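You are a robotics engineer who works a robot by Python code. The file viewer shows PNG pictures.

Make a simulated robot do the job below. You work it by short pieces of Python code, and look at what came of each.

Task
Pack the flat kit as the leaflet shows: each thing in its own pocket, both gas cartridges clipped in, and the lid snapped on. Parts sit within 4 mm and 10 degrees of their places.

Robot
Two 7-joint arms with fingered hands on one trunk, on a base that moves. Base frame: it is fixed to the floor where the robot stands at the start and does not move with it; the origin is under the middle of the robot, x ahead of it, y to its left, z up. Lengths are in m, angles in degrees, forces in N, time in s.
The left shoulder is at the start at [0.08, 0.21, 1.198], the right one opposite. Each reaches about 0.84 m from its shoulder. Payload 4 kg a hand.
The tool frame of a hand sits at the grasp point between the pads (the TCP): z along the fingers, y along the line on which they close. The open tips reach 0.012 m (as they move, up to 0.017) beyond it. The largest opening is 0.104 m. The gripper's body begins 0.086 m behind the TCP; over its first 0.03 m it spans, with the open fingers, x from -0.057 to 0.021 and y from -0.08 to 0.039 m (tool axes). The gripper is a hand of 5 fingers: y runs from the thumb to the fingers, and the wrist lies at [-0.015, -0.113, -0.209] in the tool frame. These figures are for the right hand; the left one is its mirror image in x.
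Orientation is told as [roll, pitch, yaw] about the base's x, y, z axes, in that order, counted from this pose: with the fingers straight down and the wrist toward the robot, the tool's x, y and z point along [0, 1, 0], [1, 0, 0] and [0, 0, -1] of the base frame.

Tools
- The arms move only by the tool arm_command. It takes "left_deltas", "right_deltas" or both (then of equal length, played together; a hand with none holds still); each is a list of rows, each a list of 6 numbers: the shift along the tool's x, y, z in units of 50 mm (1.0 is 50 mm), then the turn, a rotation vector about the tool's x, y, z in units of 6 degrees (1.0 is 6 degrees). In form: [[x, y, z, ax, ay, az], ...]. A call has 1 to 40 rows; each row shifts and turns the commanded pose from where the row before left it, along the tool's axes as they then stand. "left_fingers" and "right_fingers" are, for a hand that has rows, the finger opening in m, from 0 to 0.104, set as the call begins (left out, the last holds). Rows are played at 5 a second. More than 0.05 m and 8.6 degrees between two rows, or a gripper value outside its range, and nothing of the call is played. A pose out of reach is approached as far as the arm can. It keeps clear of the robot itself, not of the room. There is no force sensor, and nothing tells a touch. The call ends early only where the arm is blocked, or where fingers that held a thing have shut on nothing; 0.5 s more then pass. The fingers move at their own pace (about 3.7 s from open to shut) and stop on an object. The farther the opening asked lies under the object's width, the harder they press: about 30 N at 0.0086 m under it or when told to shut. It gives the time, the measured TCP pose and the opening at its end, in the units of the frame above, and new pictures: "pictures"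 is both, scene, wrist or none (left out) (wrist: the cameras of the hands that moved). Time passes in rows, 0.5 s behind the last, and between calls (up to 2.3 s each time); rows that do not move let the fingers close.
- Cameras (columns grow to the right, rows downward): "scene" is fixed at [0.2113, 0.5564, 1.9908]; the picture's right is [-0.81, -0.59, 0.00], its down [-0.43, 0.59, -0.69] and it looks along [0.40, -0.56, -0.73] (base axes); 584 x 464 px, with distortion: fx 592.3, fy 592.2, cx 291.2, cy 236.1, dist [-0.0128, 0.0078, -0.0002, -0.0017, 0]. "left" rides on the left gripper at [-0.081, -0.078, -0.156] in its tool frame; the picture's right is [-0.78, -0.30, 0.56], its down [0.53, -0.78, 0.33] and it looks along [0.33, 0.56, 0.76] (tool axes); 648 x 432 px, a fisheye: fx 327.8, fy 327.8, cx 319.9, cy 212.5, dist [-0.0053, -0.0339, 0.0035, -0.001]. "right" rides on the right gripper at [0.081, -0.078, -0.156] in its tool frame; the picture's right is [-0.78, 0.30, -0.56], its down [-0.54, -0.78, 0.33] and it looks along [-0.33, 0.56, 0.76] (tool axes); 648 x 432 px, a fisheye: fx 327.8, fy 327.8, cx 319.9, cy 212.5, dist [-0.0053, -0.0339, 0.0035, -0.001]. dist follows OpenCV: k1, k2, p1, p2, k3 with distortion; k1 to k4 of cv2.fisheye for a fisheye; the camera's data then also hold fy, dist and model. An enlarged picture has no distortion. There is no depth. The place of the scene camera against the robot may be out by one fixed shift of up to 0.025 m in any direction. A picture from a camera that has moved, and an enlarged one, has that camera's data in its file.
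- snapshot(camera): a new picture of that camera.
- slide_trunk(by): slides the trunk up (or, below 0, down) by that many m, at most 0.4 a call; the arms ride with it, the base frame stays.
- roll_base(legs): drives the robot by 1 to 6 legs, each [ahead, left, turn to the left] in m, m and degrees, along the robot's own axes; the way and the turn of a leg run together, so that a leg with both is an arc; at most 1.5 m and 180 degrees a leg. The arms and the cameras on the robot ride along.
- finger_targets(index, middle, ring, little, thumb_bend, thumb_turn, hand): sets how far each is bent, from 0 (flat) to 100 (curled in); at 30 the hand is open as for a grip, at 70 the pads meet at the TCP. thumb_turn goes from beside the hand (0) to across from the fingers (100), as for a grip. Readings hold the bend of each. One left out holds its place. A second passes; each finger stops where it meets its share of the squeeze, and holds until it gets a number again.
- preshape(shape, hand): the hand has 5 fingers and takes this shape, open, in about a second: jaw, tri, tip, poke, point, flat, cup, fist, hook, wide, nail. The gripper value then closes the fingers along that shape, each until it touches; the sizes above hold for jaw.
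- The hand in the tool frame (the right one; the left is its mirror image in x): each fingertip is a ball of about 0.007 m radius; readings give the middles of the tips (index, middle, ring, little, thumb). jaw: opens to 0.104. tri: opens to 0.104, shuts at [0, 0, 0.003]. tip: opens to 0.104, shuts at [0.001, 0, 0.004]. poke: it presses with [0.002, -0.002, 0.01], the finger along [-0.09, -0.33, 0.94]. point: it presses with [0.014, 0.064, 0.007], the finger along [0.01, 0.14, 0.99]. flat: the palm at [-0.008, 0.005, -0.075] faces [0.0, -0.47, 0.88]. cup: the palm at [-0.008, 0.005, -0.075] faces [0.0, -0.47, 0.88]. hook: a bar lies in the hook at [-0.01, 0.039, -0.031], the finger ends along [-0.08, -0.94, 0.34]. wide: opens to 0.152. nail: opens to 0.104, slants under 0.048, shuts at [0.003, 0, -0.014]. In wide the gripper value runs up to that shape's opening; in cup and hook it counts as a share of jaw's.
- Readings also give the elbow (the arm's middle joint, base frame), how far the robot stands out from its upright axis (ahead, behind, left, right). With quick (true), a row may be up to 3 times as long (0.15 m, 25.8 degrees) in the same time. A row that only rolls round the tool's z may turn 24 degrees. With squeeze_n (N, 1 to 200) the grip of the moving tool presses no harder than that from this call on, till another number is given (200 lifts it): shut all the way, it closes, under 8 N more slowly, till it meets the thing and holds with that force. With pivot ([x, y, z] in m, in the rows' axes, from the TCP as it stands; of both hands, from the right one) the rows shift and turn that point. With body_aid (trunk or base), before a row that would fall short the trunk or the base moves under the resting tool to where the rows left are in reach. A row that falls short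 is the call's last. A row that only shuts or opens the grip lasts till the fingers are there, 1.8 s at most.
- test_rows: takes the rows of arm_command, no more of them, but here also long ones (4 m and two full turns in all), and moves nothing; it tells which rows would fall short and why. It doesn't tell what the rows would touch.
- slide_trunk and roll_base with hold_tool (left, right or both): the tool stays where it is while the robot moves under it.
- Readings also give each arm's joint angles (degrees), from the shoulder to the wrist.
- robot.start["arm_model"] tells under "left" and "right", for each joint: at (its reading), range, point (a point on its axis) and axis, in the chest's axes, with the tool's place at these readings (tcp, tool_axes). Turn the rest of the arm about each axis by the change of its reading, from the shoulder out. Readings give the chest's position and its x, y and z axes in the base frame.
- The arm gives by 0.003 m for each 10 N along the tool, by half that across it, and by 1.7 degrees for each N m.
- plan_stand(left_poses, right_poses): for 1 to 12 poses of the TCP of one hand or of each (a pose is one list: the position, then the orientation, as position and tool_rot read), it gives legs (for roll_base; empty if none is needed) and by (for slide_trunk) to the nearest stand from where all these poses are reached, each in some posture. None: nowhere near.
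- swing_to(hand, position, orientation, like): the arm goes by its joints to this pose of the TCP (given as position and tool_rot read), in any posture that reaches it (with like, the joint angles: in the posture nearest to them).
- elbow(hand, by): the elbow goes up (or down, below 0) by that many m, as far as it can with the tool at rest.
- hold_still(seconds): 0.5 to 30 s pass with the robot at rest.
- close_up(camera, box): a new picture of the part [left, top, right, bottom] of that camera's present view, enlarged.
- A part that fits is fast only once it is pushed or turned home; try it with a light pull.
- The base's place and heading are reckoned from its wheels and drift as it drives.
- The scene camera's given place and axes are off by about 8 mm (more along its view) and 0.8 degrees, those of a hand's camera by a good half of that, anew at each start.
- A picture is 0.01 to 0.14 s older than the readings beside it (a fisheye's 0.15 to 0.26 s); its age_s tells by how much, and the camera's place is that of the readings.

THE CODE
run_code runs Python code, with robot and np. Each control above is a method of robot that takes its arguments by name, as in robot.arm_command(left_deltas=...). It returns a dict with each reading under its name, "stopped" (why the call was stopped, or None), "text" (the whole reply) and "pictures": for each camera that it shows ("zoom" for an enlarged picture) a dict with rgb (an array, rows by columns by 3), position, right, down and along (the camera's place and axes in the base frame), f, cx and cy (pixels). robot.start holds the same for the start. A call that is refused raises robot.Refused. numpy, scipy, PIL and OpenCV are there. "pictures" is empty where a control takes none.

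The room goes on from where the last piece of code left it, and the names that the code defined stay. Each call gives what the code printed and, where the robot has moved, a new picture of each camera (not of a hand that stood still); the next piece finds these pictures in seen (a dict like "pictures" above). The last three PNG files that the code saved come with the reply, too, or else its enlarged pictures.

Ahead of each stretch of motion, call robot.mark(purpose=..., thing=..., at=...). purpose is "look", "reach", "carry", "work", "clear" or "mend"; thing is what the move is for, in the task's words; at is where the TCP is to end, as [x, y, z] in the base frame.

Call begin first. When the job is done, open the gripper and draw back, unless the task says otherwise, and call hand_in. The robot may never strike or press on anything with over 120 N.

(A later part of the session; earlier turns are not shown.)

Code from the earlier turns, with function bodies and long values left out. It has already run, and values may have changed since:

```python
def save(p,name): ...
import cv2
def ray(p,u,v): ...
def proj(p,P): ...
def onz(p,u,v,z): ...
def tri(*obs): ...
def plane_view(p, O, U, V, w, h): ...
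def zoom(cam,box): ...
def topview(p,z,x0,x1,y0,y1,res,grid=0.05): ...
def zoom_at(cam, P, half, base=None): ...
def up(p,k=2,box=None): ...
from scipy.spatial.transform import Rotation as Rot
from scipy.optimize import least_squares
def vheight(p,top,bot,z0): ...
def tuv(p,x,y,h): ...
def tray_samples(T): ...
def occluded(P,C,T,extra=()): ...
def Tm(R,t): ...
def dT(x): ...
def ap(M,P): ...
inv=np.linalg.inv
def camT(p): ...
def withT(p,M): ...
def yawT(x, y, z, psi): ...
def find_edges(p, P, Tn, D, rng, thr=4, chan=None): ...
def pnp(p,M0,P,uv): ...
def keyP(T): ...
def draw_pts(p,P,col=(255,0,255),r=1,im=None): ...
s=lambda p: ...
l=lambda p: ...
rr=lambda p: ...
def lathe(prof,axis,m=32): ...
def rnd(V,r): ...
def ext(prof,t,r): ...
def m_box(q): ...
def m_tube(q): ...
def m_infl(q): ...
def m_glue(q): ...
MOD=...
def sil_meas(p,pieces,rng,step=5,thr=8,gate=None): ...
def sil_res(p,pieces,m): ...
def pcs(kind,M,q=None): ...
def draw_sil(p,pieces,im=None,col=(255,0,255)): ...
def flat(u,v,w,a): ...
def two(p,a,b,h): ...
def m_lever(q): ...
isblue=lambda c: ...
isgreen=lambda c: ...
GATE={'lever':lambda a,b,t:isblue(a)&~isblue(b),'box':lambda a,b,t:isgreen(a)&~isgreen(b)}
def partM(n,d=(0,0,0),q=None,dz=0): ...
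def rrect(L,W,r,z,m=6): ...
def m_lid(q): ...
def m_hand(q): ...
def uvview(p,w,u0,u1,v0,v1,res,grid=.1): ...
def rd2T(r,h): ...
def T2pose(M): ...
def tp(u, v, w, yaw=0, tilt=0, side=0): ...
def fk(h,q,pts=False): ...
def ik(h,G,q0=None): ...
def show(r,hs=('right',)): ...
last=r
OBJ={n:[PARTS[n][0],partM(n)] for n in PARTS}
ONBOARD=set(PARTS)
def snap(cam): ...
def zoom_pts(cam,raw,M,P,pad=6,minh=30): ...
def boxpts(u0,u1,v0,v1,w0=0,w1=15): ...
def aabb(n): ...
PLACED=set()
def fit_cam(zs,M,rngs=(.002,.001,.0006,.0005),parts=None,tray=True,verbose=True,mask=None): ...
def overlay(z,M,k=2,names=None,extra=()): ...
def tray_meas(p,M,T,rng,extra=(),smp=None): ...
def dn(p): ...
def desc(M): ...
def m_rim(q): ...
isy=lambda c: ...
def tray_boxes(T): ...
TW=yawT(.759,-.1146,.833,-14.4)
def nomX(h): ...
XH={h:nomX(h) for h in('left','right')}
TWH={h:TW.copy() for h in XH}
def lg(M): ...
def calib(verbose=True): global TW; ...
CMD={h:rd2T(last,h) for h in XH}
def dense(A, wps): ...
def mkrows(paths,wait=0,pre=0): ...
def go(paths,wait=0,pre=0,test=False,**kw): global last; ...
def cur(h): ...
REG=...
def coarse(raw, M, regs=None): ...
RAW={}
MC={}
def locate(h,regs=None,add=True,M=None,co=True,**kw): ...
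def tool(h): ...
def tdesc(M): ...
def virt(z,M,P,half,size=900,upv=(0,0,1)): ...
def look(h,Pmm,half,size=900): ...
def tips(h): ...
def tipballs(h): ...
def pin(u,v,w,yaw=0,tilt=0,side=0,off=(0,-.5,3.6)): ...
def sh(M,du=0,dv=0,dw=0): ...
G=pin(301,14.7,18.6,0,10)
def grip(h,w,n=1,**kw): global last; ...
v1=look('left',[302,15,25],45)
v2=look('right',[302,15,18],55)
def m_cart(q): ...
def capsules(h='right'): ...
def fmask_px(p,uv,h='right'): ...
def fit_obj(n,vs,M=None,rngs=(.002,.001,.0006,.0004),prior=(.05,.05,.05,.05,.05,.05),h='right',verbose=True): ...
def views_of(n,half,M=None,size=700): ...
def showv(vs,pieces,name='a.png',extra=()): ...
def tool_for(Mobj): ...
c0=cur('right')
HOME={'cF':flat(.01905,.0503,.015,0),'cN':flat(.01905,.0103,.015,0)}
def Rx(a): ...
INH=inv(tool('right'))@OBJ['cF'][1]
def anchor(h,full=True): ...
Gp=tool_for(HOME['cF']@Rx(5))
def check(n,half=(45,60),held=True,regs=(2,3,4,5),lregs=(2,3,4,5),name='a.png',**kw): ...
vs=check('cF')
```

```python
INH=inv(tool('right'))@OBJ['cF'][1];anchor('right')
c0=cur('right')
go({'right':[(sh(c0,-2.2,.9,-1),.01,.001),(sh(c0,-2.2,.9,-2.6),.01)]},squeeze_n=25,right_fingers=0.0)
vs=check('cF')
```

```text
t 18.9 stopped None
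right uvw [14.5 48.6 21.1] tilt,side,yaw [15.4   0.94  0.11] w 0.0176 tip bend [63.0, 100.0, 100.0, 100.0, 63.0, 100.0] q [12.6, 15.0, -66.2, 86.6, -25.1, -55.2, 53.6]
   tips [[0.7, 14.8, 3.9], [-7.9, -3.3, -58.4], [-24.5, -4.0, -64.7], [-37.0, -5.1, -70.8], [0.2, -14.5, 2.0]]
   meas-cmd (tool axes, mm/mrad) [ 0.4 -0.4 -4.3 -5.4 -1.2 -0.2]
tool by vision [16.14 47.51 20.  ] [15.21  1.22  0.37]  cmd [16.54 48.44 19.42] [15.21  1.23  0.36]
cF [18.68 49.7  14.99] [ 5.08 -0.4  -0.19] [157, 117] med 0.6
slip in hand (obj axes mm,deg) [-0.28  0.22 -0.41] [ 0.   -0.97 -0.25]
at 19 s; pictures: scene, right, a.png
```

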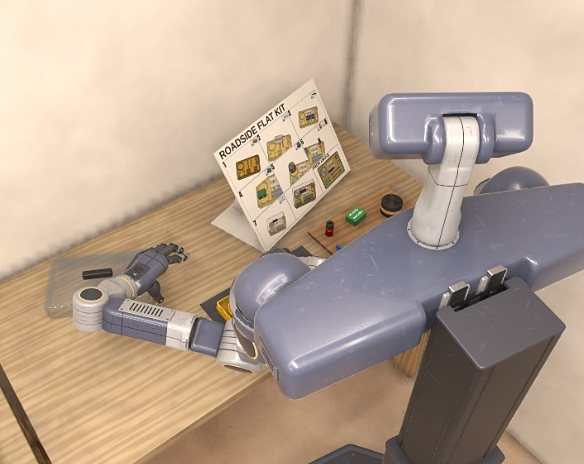

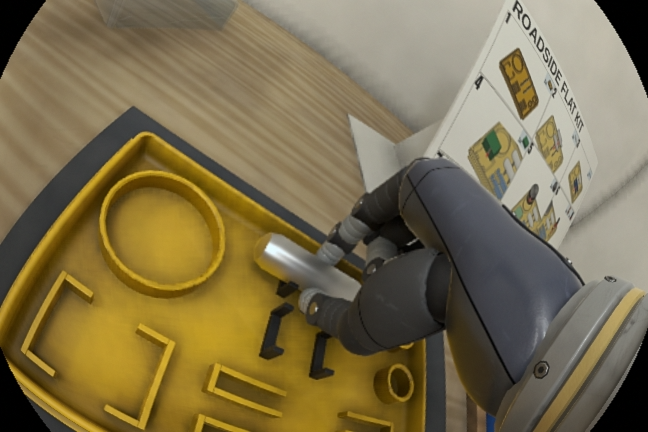

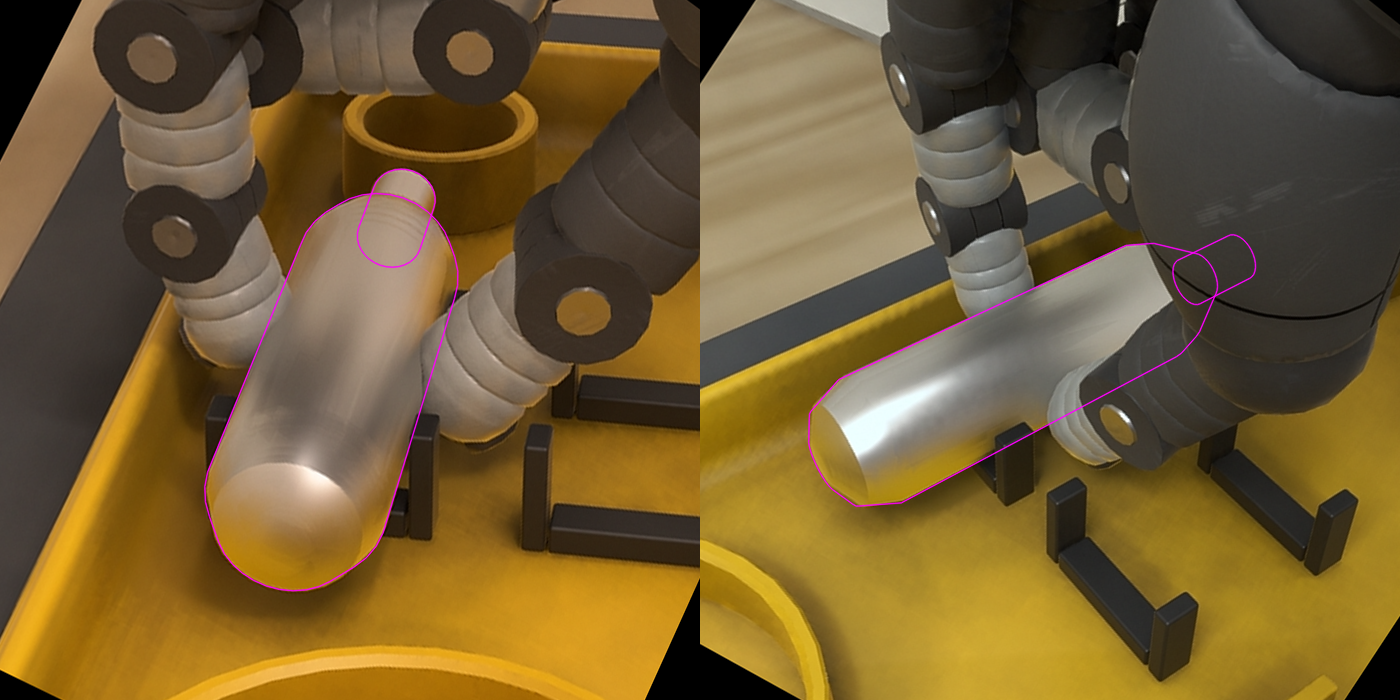

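```python
INH=inv(tool('right'))@OBJ['cF'][1]
c0=cur('right');T_neutral=tool('right').copy()
robot.mark(purpose='work',thing='gas cartridge',at=CMD['right'][:3,3].tolist())
go({'right':[(sh(c0,0,.8,-8),.015)]},wait=1)
vs=check('cF')
```

```text
t 19.8 stopped None
right uvw [14.8 48.5 20.3] tilt,side,yaw [15.6   1.03  0.34] w 0.0179 tip bend [63.0, 100.0, 100.0, 100.0, 63.0, 100.0] q [12.2, 15.2, -66.0, 85.9, -25.4, -54.6, 54.3]
   tips [[0.7, 14.8, 3.9], [-7.9, -3.3, -58.4], [-24.5, -4.0, -64.7], [-37.0, -5.1, -70.8], [0.2, -14.5, 2.0]]
   meas-cmd (tool axes, mm/mrad) [  0.4   0.6 -11.5  -8.8   1.5  -3.6]
tool by vision [15.63 47.94 19.08] [15.65  1.32  0.34]  cmd [16.54 49.24 11.42] [15.21  1.23  0.36]
cF [18.5  50.26 14.92] [ 5.51 -0.44  0.91] [151, 116] med 0.54
slip in hand (obj axes mm,deg) [0.34 0.17 0.83] [-0.   -0.04  1.14]
at 20 s; pictures: scene, a.png
```

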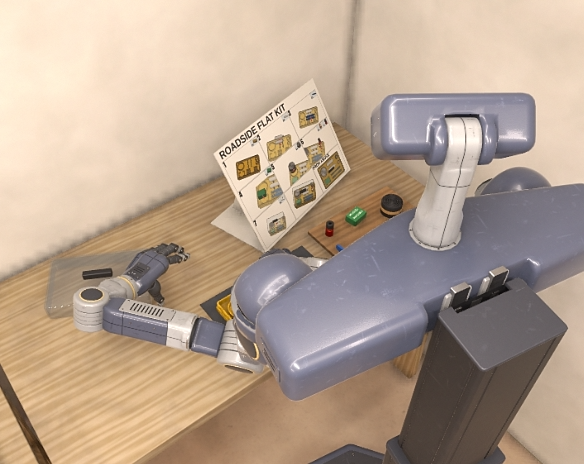

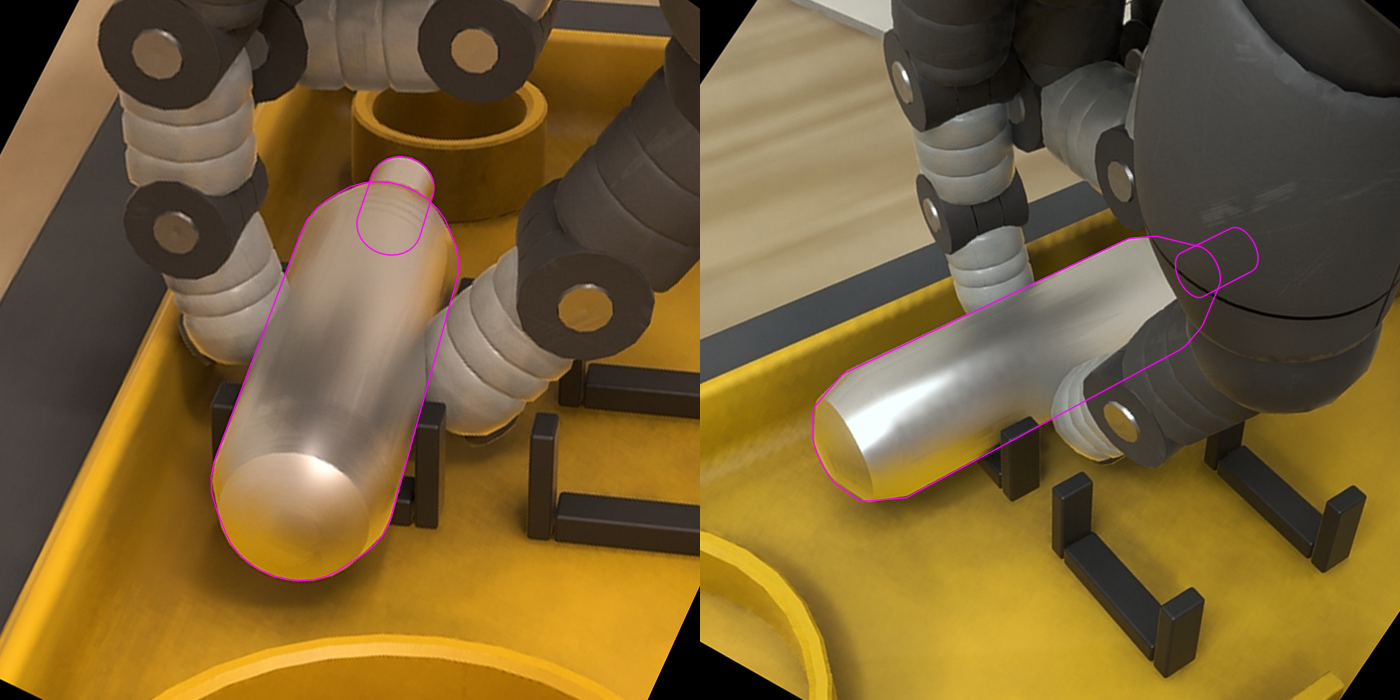

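```python
def ltray():return zoom('left',[440,50,648,290])
def flowrep(A,B,pts):
    ga,gb=[cv2.cvtColor(z['rgb'],cv2.COLOR_RGB2GRAY) for z in(A,B)];q=withT(A,MC['left'])
    P=np.array(list(pts.values()))/1000;p0=proj(q,P).astype(np.float32)
    p1,st,er=cv2.calcOpticalFlowPyrLK(ga,gb,p0[:,None],None,winSize=(31,31),maxLevel=2)
    for k,a,b,Pi in zip(pts,p0,p1[:,0],P):print('  ',k,'px',(b-a).round(2),' 1mm up =',(proj(q,Pi+[0,0,.001])[0]-a).round(2))
FP={'trayFL':[-116,74,14],'trayFR':[116,74,16],'trayNR':[116,-74,16],'boxNL':[-103,-62,9],'matFL':[-141,108,-4],'matFR':[173,108,-4]}
A_=ltray()
go({'right':[(sh(c0,0,.3,2.8),.02)]},wait=1)
B_=ltray();flowrep(A_,B_,FP)
ML_keep=MC['left'].copy()
vs=check('cF')
```

```text
t 20.9 stopped None
right uvw [14.5 48.6 22.1] tilt,side,yaw [15.2   0.84  0.28] w 0.0176 tip bend [64.0, 100.0, 100.0, 100.0, 63.0, 100.0] q [12.2, 15.3, -65.8, 87.0, -24.5, -55.8, 53.1]
   tips [[0.5, 14.7, 2.7], [-7.1, -3.0, -59.2], [-24.5, -4.0, -64.7], [-37.0, -5.1, -70.8], [-0.3, -14.9, 2.2]]
   meas-cmd (tool axes, mm/mrad) [ 0.4 -1.2 -2.6 -1.8 -2.  -3.5]
   trayFL px [ 1.17 -1.13]  1mm up = [-0.47 -0.65]
   trayFR px [ 0.5  -2.21]  1mm up = [-0.29 -0.49]
   trayNR px [ 1.47 -1.19]  1mm up = [-0.24 -0.71]
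   boxNL px [ 2.65 -1.66]  1mm up = [-0.24 -1.05]
   matFL px [ 1.27 -1.1 ]  1mm up = [-0.48 -0.57]
   matFR px [ 0.18 -2.06]  1mm up = [-0.26 -0.42]
tool by vision [15.79 48.   20.9 ] [14.85  1.18  0.4 ]  cmd [16.54 48.74 22.22] [15.21  1.23  0.36]
cF [18.5  50.16 15.45] [ 4.72 -0.41  0.85] [153, 120] med 0.39
slip in hand (obj axes mm,deg) [ 0.16 -0.04 -0.42] [0.   0.11 0.99]
at 21 s; pictures: scene, a.png
```

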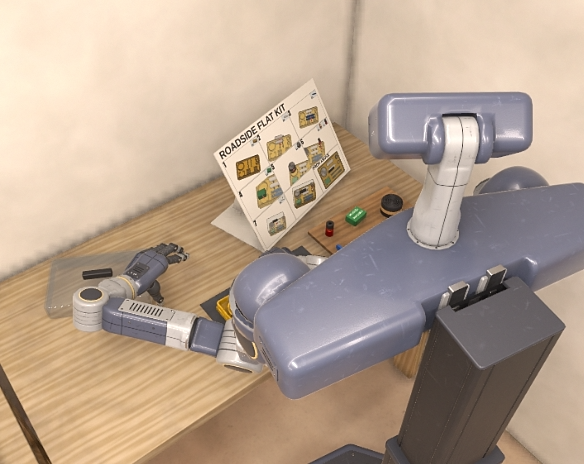

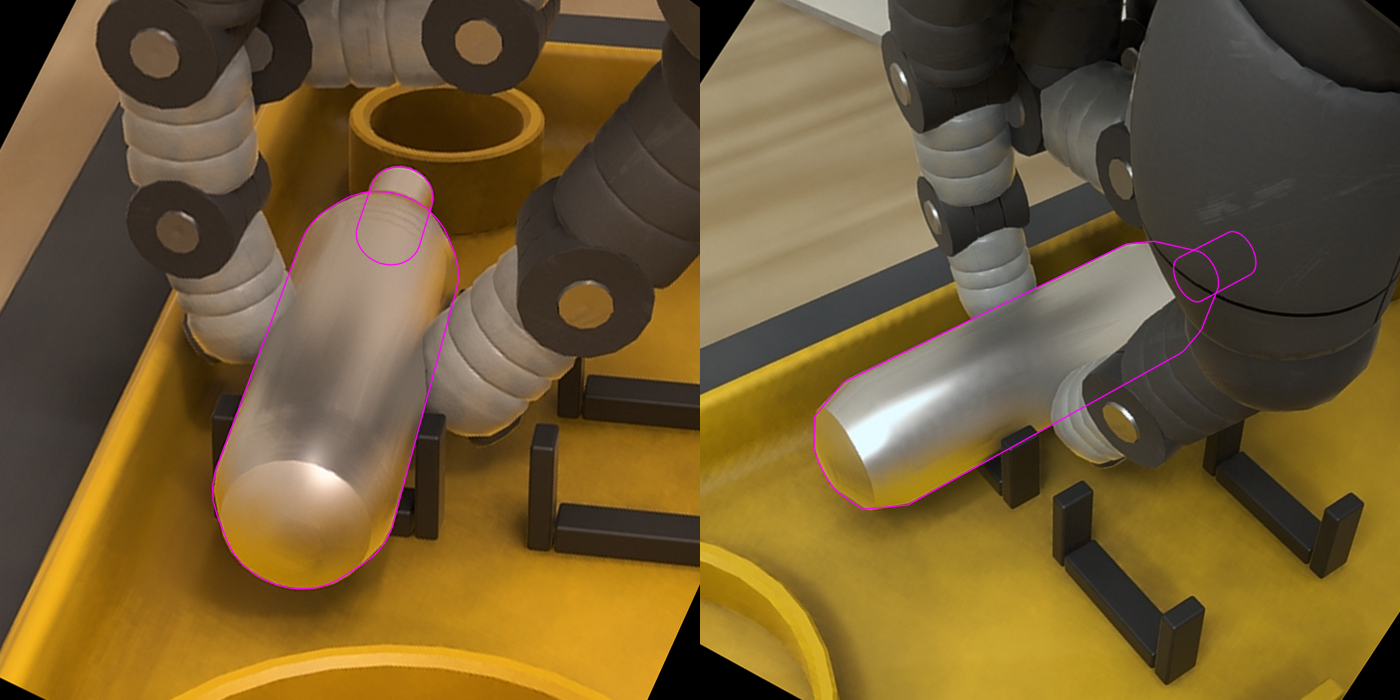

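```python
INH=inv(tool('right'))@OBJ['cF'][1]
A_=B_
go({'right':[(sh(c0,0,.3,4.3),.01)]},wait=1)
B_=ltray();flowrep(A_,B_,FP)
vs=check('cF')
```

```text
t 21.3 stopped None
right uvw [14.5 49.3 22.7] tilt,side,yaw [15.3   0.84  0.28] w 0.0175 tip bend [64.0, 100.0, 100.0, 100.0, 63.0, 100.0] q [11.9, 15.6, -65.7, 86.9, -24.3, -55.9, 53.2]
   tips [[0.5, 14.7, 2.7], [-7.1, -3.0, -59.2], [-24.5, -4.0, -64.7], [-37.0, -5.1, -70.8], [-0.3, -14.9, 2.2]]
   meas-cmd (tool axes, mm/mrad) [ 0.5 -0.7 -1.6 -3.6 -2.  -3.5]
   trayFL px [-1.65 -0.9 ]  1mm up = [-0.47 -0.65]
   trayFR px [-0.91 -0.53]  1mm up = [-0.29 -0.49]
   trayNR px [-0.57  0.41]  1mm up = [-0.24 -0.71]
   boxNL px [-2.17  0.46]  1mm up = [-0.24 -1.06]
   matFL px [-0.23  0.32]  1mm up = [-0.48 -0.57]
   matFR px [-0.88 -0.56]  1mm up = [-0.26 -0.42]
tool by vision [15.83 48.1  21.02] [14.35  1.19  0.52]  cmd [16.54 48.74 23.72] [15.21  1.23  0.36]
cF [18.53 50.11 15.58] [ 4.22 -0.48  0.88] [153, 119] med 0.4
slip in hand (obj axes mm,deg) [-0.01 -0.11  0.05] [-0.   -0.09 -0.09]
at 21 s; pictures: scene, a.png
```

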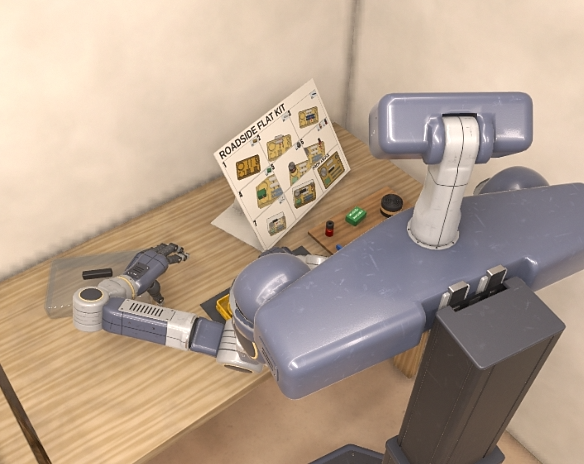

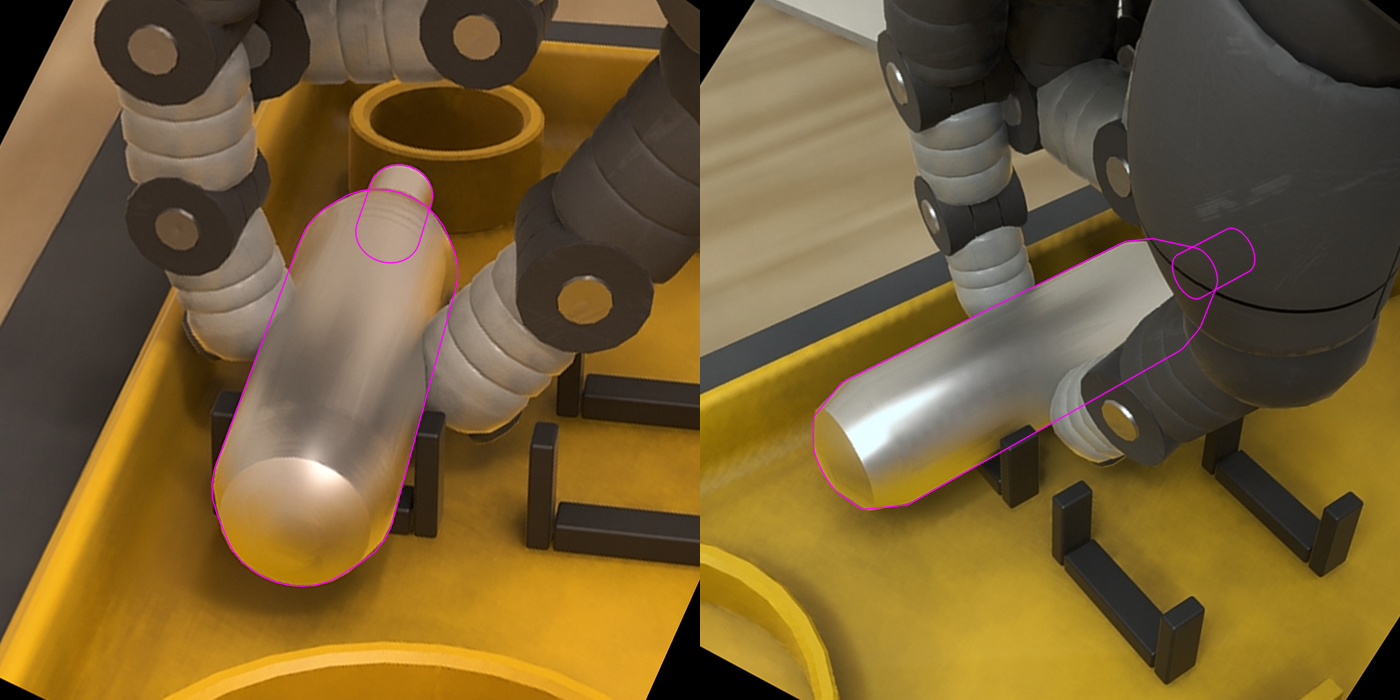

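```python
go({'right':[(sh(c0,0,.3,1.6),.02)]})
robot.mark(purpose='clear',thing='gas cartridge',at=(CMD['right'][:3,3]+[0,0,.05]).tolist())
go({'right':[(sh(c0,0,-1.5,2.8),.008)]},right_fingers=0.025)
PLACED.add('cF')
vs=check('cF',held=False);C_=ltray();flowrep(A_,C_,FP)
```

```text
t 21.8 stopped None
right uvw [14.8 49.8 22.3] tilt,side,yaw [15.3   0.84  0.28] w 0.0175 tip bend [64.0, 100.0, 100.0, 100.0, 63.0, 100.0] q [11.9, 15.5, -65.7, 86.6, -24.6, -55.6, 53.5]
   tips [[0.5, 14.7, 2.7], [-7.1, -3.0, -59.2], [-24.5, -4.0, -64.7], [-37.0, -5.1, -70.8], [-0.3, -14.9, 2.2]]
   meas-cmd (tool axes, mm/mrad) [ 0.1  0.4 -3.7 -3.6 -2.  -3.5]
t 22.7 stopped None
right uvw [13.5 47.7 21.6] tilt,side,yaw [15.3   0.84  0.28] w 0.0238 tip bend [60.0, 100.0, 100.0, 100.0, 61.0, 100.0] q [12.0, 15.2, -65.8, 86.9, -24.8, -55.8, 53.4]
   tips [[-0.1, 19.7, 3.9], [-7.1, -3.0, -59.2], [-24.5, -4.0, -64.7], [-37.0, -5.1, -70.8], [-0.1, -18.2, 2.3]]
   meas-cmd (tool axes, mm/mrad) [ 1.4 -0.4 -1.9 -3.6 -2.  -3.5]
tool by vision [15.47 47.06 21.54] [15.16  1.24  0.43]  cmd [16.54 46.94 22.22] [15.21  1.23  0.36]
cF [18.53 50.23 15.4 ] [ 4.22 -0.44  0.92] [179, 125] med 0.38
   trayFL px [-1.41  0.54]  1mm up = [-0.47 -0.65]
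   trayFR px [-0.87  0.22]  1mm up = [-0.29 -0.49]
   trayNR px [-1.26  0.76]  1mm up = [-0.24 -0.71]
   boxNL px [-2.6   1.02]  1mm up = [-0.25 -1.05]
   matFL px [-0.07  0.05]  1mm up = [-0.48 -0.57]
   matFR px [-1.27  0.32]  1mm up = [-0.26 -0.42]
at 23 s; pictures: scene, right, a.png
```

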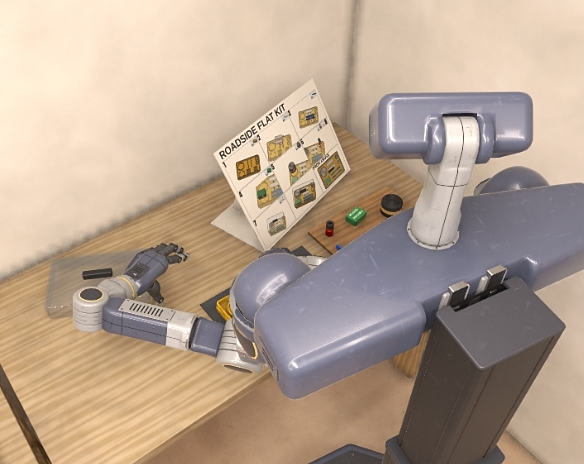

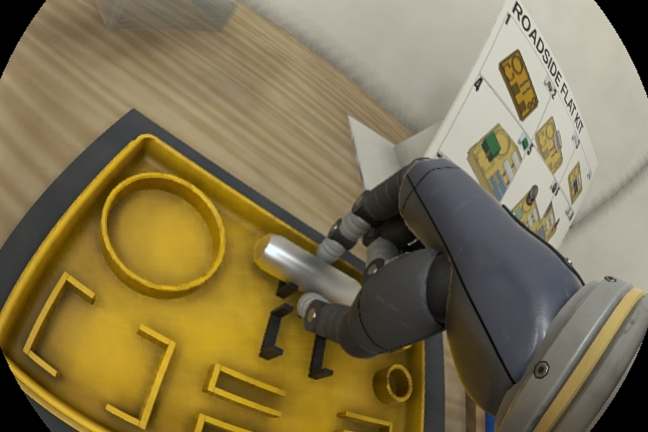

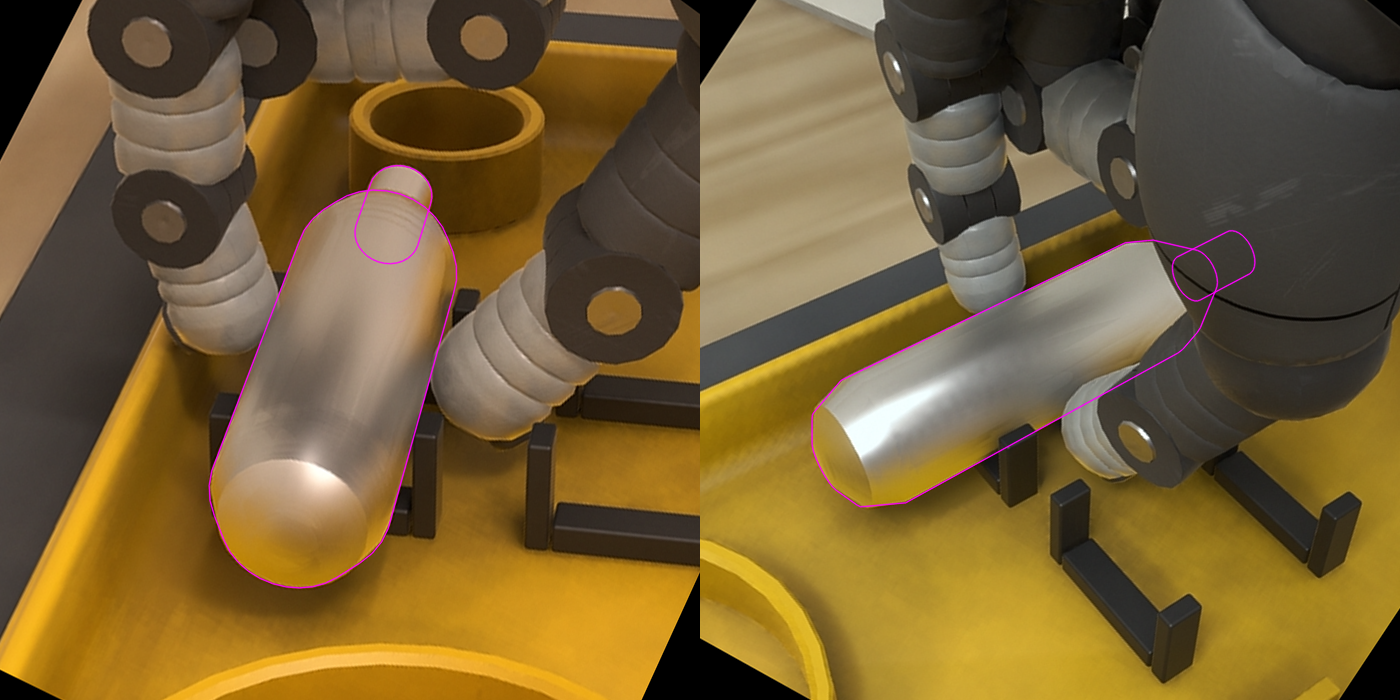

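```python
def conv(h,Wnew,Mold):return inv(Wnew)@TWH[h]@Mold
def gross(off=(-1.3,-1,2.3)):return TW@Tm(np.eye(3),-np.array(off)/1000)
W_tray=CMD['right']@inv(tool('right'))
TWH['right']=gross();c0=cur('right');print(tdesc(c0))
G=tp(301,-40.8,21.8,0,10)
robot.mark(purpose='reach',thing='second gas cartridge',at=ap(TW,G[:3,3]).tolist())
go({'right':[(sh(c0,dw=62),.1,(.035,.06)),(sh(G,dw=62),.2,(.06,.035)),(G,.06)]},wait=1,right_fingers=0.034)
def loc_board(regs=(0,1),parts=None):
    locate('right',regs,add=False,M=cur('right')@XH['right'],tray=False,parts=parts)
    zs=[zoom_pts('left',RAW['left'],MC['left'],REG[i]) for i in(0,1)]
    MC['left']=fit_shift(zs,MC['left'],parts)
def fit_shift(zs,M,parts=None):
    # far view of the board: only the camera's aim is refitted
    parts=ONBOARD if parts is None else parts
    for rng in(.003,.0015,.0007):
        ms=[(z,pcs(*OBJ[n]),sil_meas(withT(z,M),pcs(*OBJ[n]),rng,6,gate=GATE.get(OBJ[n][0]))) for z in zs for n in parts]
        r=least_squares(lambda x:np.concatenate([sil_res(withT(z,M@dT(np.r_[0,0,0,x]*.001)),pc,m) for z,pc,m in ms]+[x*.3]),np.zeros(3),loss='soft_l1',f_scale=.3);M=M@dT(np.r_[0,0,0,r.x]*.001)
    print('left aim',r.x.round(1),np.median(abs(r.fun)).round(2));return M
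ML_tray=MC['left'].copy()
loc_board()
Mt=fit_cam([zoom_pts('right',RAW['right'],MC['right'],REG[i]) for i in(3,2)],MC['right'],(.0015,.001,.0006),parts=[]);print('tray moved',*desc(MC['right']@inv(Mt)))
vs=views_of('cN',(45,55));showv(vs,pcs(*OBJ['cN']),extra=tipballs('right'))
```

```text
(array([13.59, 47.66, 22.19]), array([15.09,  1.01,  0.12]))
t 26.5 stopped None
right uvw [303.3 -43.2  23.4] tilt,side,yaw [10.2   0.17  0.08] w 0.0332 tip bend [56.0, 93.0, 95.0, 96.0, 58.0, 100.0] q [51.9, -7.9, -27.8, 103.4, 26.9, -59.7, -43.5]
   tips [[0.9, 23.8, 4.1], [-9.5, -4.5, -47.0], [-25.2, -7.0, -55.5], [-36.2, -8.5, -62.0], [0.7, -25.6, 3.3]]
   meas-cmd (tool axes, mm/mrad) [-1.  -2.6 -4.5 -3.4  3.2 -0.9]
cam fit n 367 tray 0 med 0.11 pos [ 220.7789 -142.13    160.0394] sd [0.16 0.14 0.09 0.57 0.69 0.43]
tool by vision [303.9  -42.    22.14] [10.09  0.19  0.08]  cmd [301.  -40.8  21.8] [10.  0.  0.]
left aim [ 0.2 -0.2  0.3] 0.29
cam fit n 703 tray 703 med 0.18 pos [ 221.3557 -142.4933  160.5473] sd [0.14 0.09 0.12 0.46 0.51 0.41]
tray moved [-0.67  0.99  0.19] [ 0.16  0.08 -0.05]
at 26 s; pictures: scene, right, a.png
```

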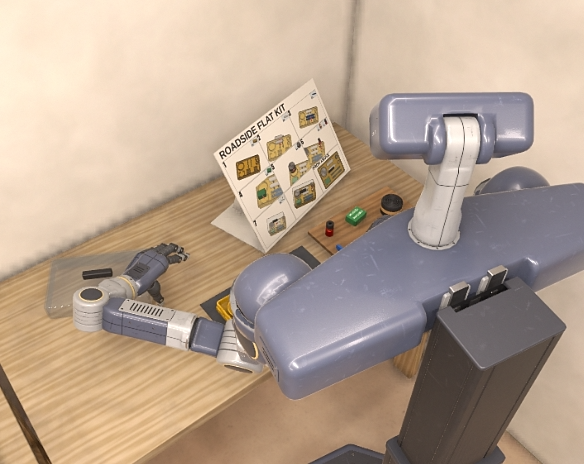

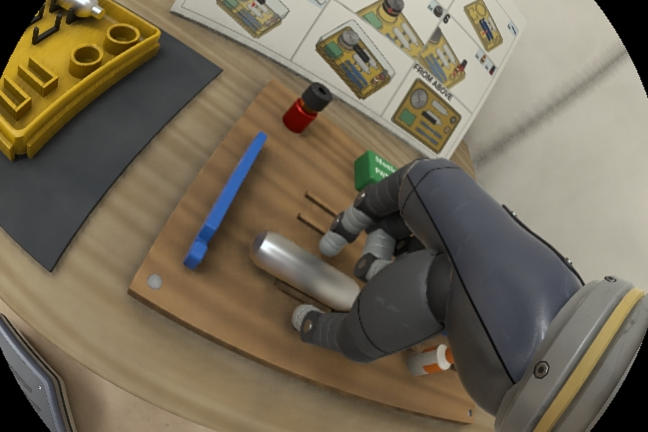

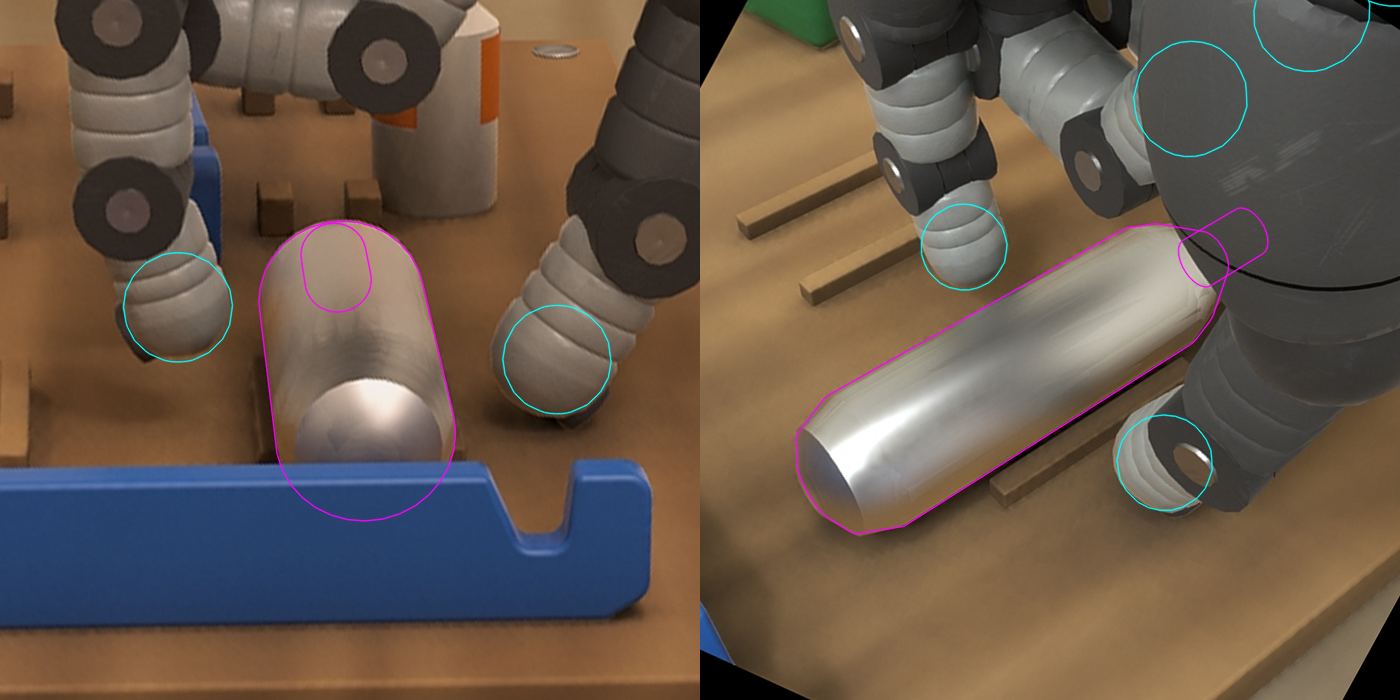

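```python
c0=cur('right')
go({'right':[(sh(c0,-2.3,1,-.6),.03)]},wait=3,right_fingers=0.0,squeeze_n=16)
ONBOARD.discard('cN');loc_board()
vs=views_of('cN',(40,55));OBJ['cN'][1]=fit_obj('cN',vs,rngs=(.001,.0006,.0004));showv(vs,pcs(*OBJ['cN']),'b.png')
INH=inv(tool('right'))@OBJ['cN'][1];print('in hand',*desc(INH))
if .016<last['right_width']<.024 and INH[2,3]<.007:
    Gp=tool_for(HOME['cN']);c0=cur('right')
    Gp=sh(Gp,-1.7,1.8,0) # tray shift and the arm's mean error there
    robot.mark(purpose='carry',thing='second gas cartridge',at=ap(TW,Gp[:3,3]).tolist())
    go({'right':[(sh(c0,dw=60),.08,(.03,.05)),(sh(Gp,dw=62),.2,(.06,.03)),(sh(Gp,dw=14),.08)]},wait=1)
    MC['left']=ML_tray.copy();vs=check('cN')
```

```text
t 27.8 stopped None
right uvw [301.  -39.6  21.1] tilt,side,yaw [10.2   0.17  0.08] w 0.0169 tip bend [64.0, 95.0, 97.0, 98.0, 63.0, 100.0] q [51.6, -8.1, -28.1, 103.3, 26.6, -59.1, -43.2]
   tips [[1.4, 14.2, 4.0], [-9.0, -4.2, -49.7], [-24.8, -7.1, -57.3], [-35.9, -8.1, -65.0], [-0.4, -16.5, 2.8]]
   meas-cmd (tool axes, mm/mrad) [-1.  -0.4 -2.3 -3.4  3.2 -0.9]
cam fit n 211 tray 0 med 0.15 pos [ 217.7718 -140.0466  158.989 ] sd [0.25 0.19 0.09 0.73 1.02 0.5 ]
tool by vision [300.87 -39.97  21.03] [10.06  0.19  0.1 ]  cmd [298.7 -39.8  21.2] [10.  0.  0.]
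left aim [ 0.4 -0.4  0.6] 0.35
cN [304.38 -40.14  15.63] [ 0.01 -1.69 -0.55] [72, 109] med 0.45
in hand [-3.53 -1.12  5.28] [ 169.95    1.96 -179.69]
t 30.9 stopped None
right uvw [15.5 10.2 34.7] tilt,side,yaw [10.1   1.84  0.58] w 0.0153 tip bend [64.0, 100.0, 100.0, 100.0, 63.0, 100.0] q [19.1, 11.6, -70.8, 95.2, -19.9, -62.7, 46.7]
   tips [[1.4, 14.2, 4.0], [-9.6, -1.9, -58.1], [-24.7, -5.6, -66.0], [-37.0, -5.1, -70.6], [-0.4, -16.5, 2.8]]
   meas-cmd (tool axes, mm/mrad) [-0.1 -2.5 -3.  -0.6 -0.8  1.1]
tool by vision [16.45  9.43 38.  ] [9.87 2.03 0.67]  cmd [14.   12.24 34.51] [10.07  1.88  0.65]
cN [20.84  9.39 33.07] [-0.18  0.93  1.54] [136, 97] med 0.38
slip in hand (obj axes mm,deg) [1.06 0.12 0.59] [0.01 0.77 1.52]
at 31 s; pictures: scene, right, b.png, a.png
```

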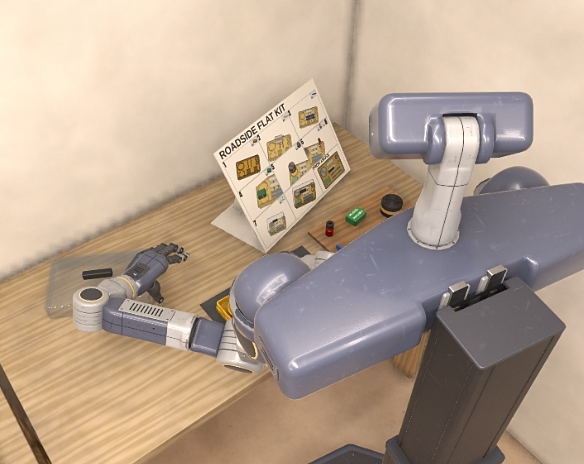

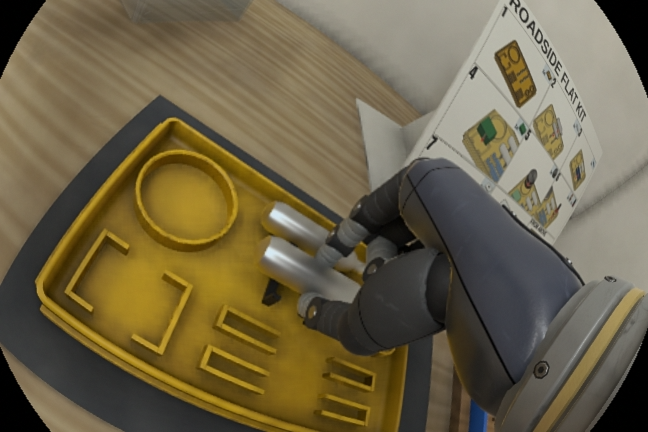

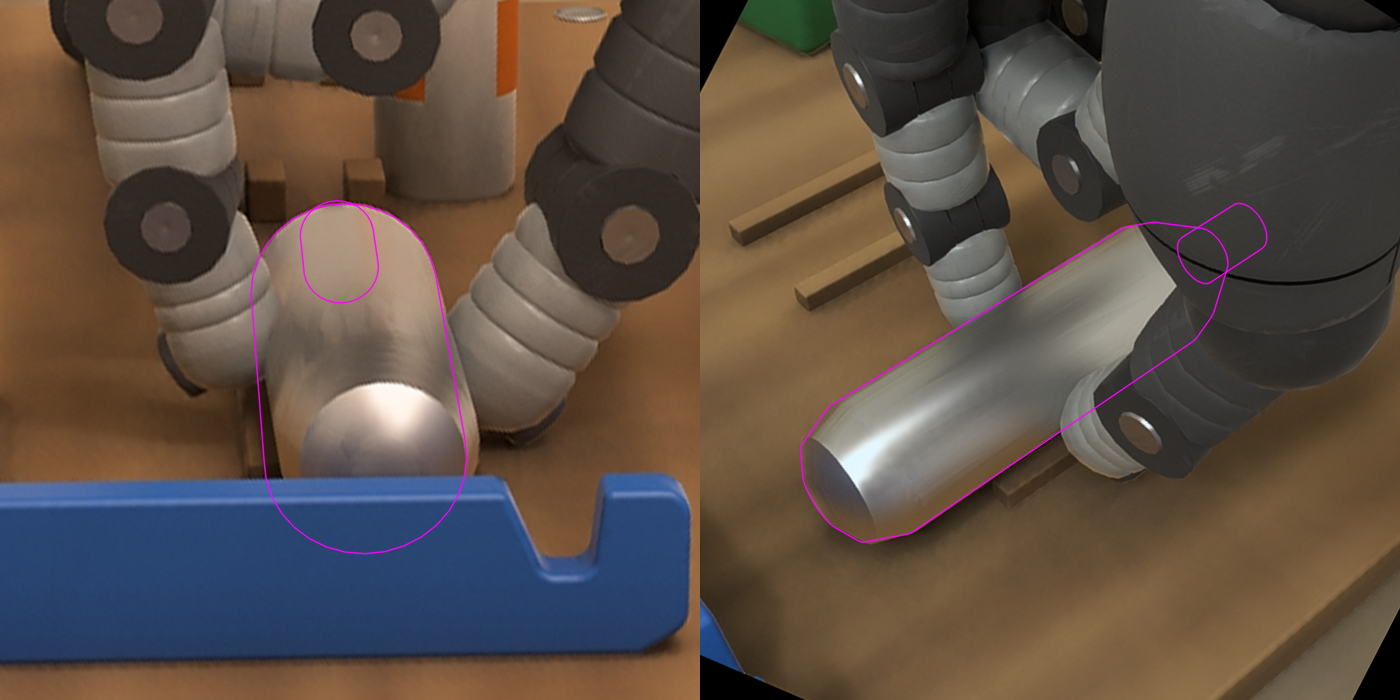

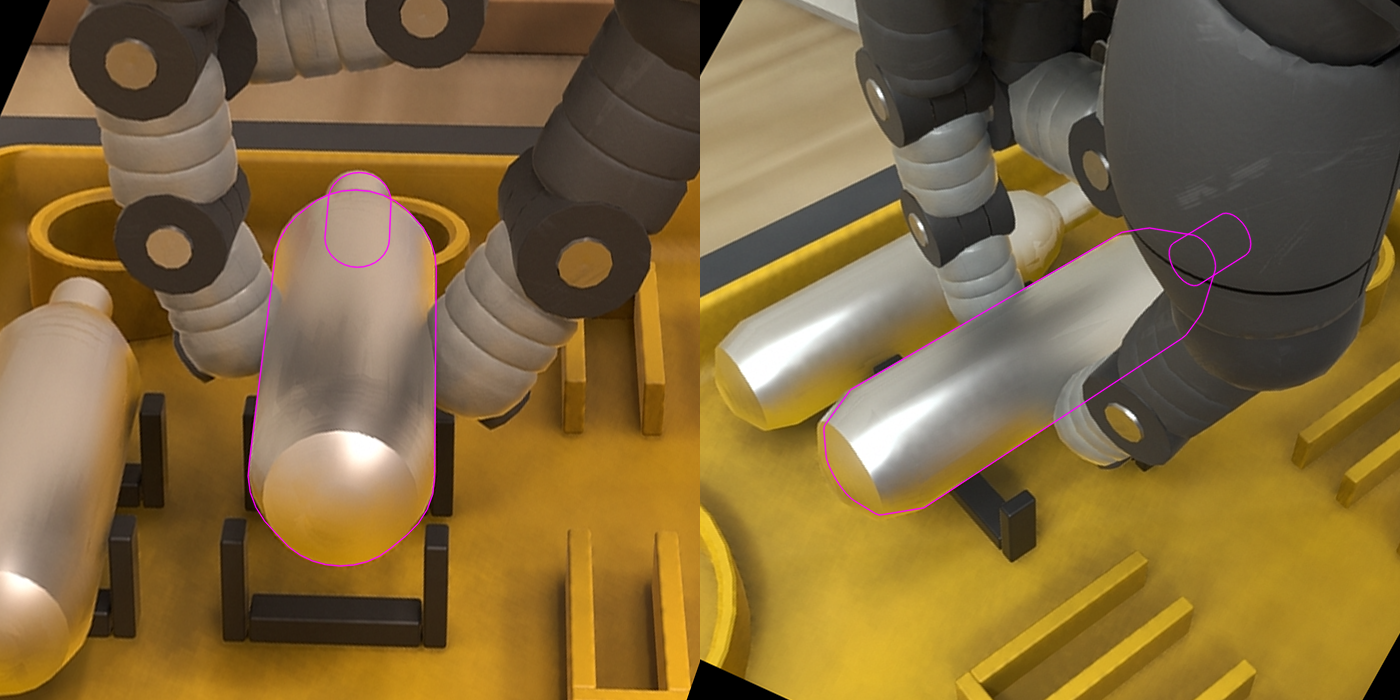

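```python
OBJ['cN'][1]=fit_obj('cN',vs,OBJ['cN'][1]@dT([-.001,0,0,0,0,0]),rngs=(.0005,.0004))
HIST=[(CMD['right'].copy(),tool('right'))]
INH=inv(tool('right'))@OBJ['cN'][1];anchor('right')
Gp=tool_for(HOME['cN']@Rx(1));print(tdesc(Gp))
go({'right':[(sh(Gp,dw=11),.04,.003),(sh(Gp,dw=1.5),.02)]})
vs=check('cN',rngs=(.001,.0006,.0004))
```

```text
cN [20.72  9.42 33.15] [-0.18  0.86  1.65] [132, 102] med 0.4
(array([14.71, 10.34, 19.79]), array([11.07,  1.2 , -0.95]))
t 32.2 stopped None
right uvw [12.2 11.4 19.3] tilt,side,yaw [11.4   1.25 -0.8 ] w 0.0153 tip bend [64.0, 100.0, 100.0, 100.0, 63.0, 100.0] q [17.1, 11.1, -70.7, 91.8, -24.6, -60.8, 51.7]
   tips [[1.4, 14.2, 4.0], [-9.6, -1.9, -58.1], [-24.7, -5.6, -66.0], [-37.0, -5.1, -70.6], [-0.4, -16.5, 2.8]]
   meas-cmd (tool axes, mm/mrad) [ 1.5 -2.1 -4.3 -2.2  4.1 -2.3]
tool by vision [13.89 11.05 19.49] [11.15  1.32 -0.83]  cmd [14.71 10.34 21.29] [11.07  1.2  -0.95]
cN [16.83 10.74 14.84] [ 1.08 -0.41 -0.11] [159, 113] med 0.39
slip in hand (obj axes mm,deg) [-1.39 -0.28  0.15] [ 0.   -0.54 -0.21]
at 32 s; pictures: scene, right, a.png
```

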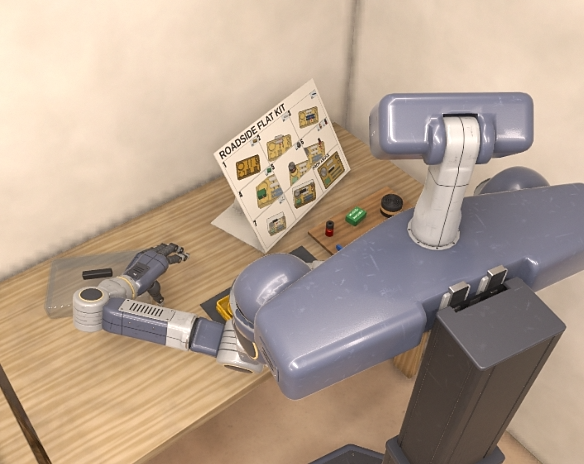

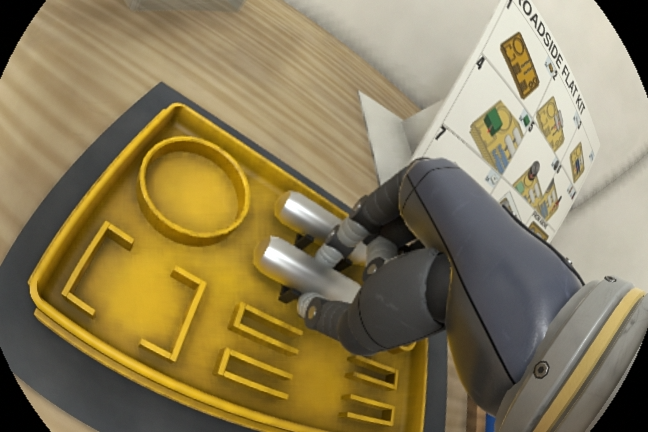

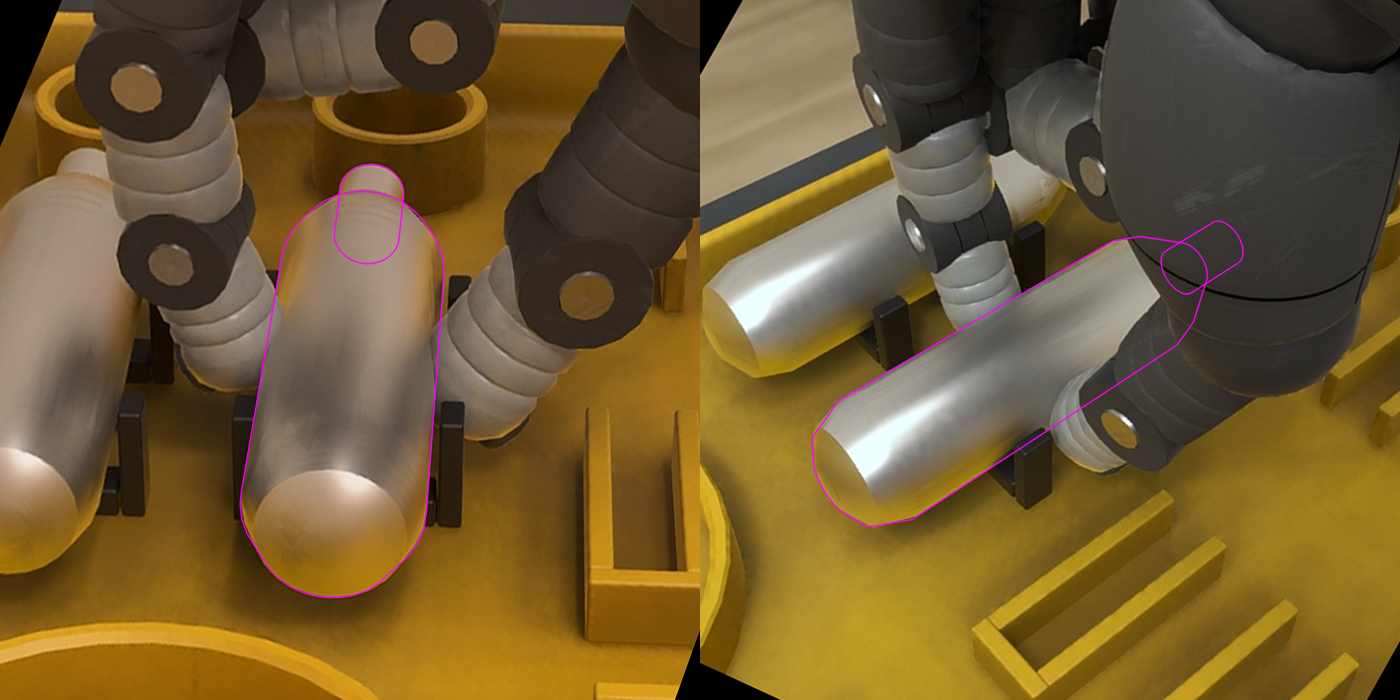

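```python
HIST.append((CMD['right'].copy(),tool('right')))
INH=inv(tool('right'))@OBJ['cN'][1];anchor('right');c0=cur('right')
go({'right':[(sh(c0,2.0,-.4,.4),.01)]},squeeze_n=25,right_fingers=0.0)
vs=check('cN',rngs=(.001,.0006,.0004),name='b.png')
if abs(OBJ['cN'][1][0,3]-.019)<.0013:
    INH=inv(tool('right'))@OBJ['cN'][1];anchor('right');c0=sh(cur('right'),0,10.3-OBJ['cN'][1][1,3]*1000,15-OBJ['cN'][1][2,3]*1000)
    robot.mark(purpose='work',thing='second gas cartridge',at=CMD['right'][:3,3].tolist())
    go({'right':[(sh(c0,0,0,-8.5),.015)]},wait=1)
    vs=check('cN',rngs=(.001,.0006,.0004),name='b.png')
    A_=ltray()
    go({'right':[(sh(c0,0,0,3.6),.02)]},wait=1)
    B_=ltray();flowrep(A_,B_,FP)
    vs=check('cN')
```

```text
t 32.8 stopped None
right uvw [12.7 11.2 19.1] tilt,side,yaw [11.4   1.25 -0.8 ] w 0.0146 tip bend [65.0, 100.0, 100.0, 100.0, 63.0, 100.0] q [17.5, 10.9, -70.7, 91.9, -24.5, -60.5, 51.2]
   tips [[1.4, 14.2, 4.0], [-9.6, -1.9, -58.1], [-24.8, -4.0, -64.9], [-37.0, -5.1, -70.6], [1.2, -16.5, 2.7]]
   meas-cmd (tool axes, mm/mrad) [ 2.9 -2.  -3.6 -2.2  4.1 -2.3]
tool by vision [13.96 11.05 19.21] [11.22  1.38 -0.77]  cmd [15.89 10.65 19.89] [11.15  1.32 -0.83]
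cN [16.84 10.74 14.81] [ 1.15 -0.46 -0.09] [160, 108] med 0.36
slip in hand (obj axes mm,deg) [-0.05  0.    0.26] [ 0.   -0.1  -0.04]
at 33 s; pictures: scene, b.png
```

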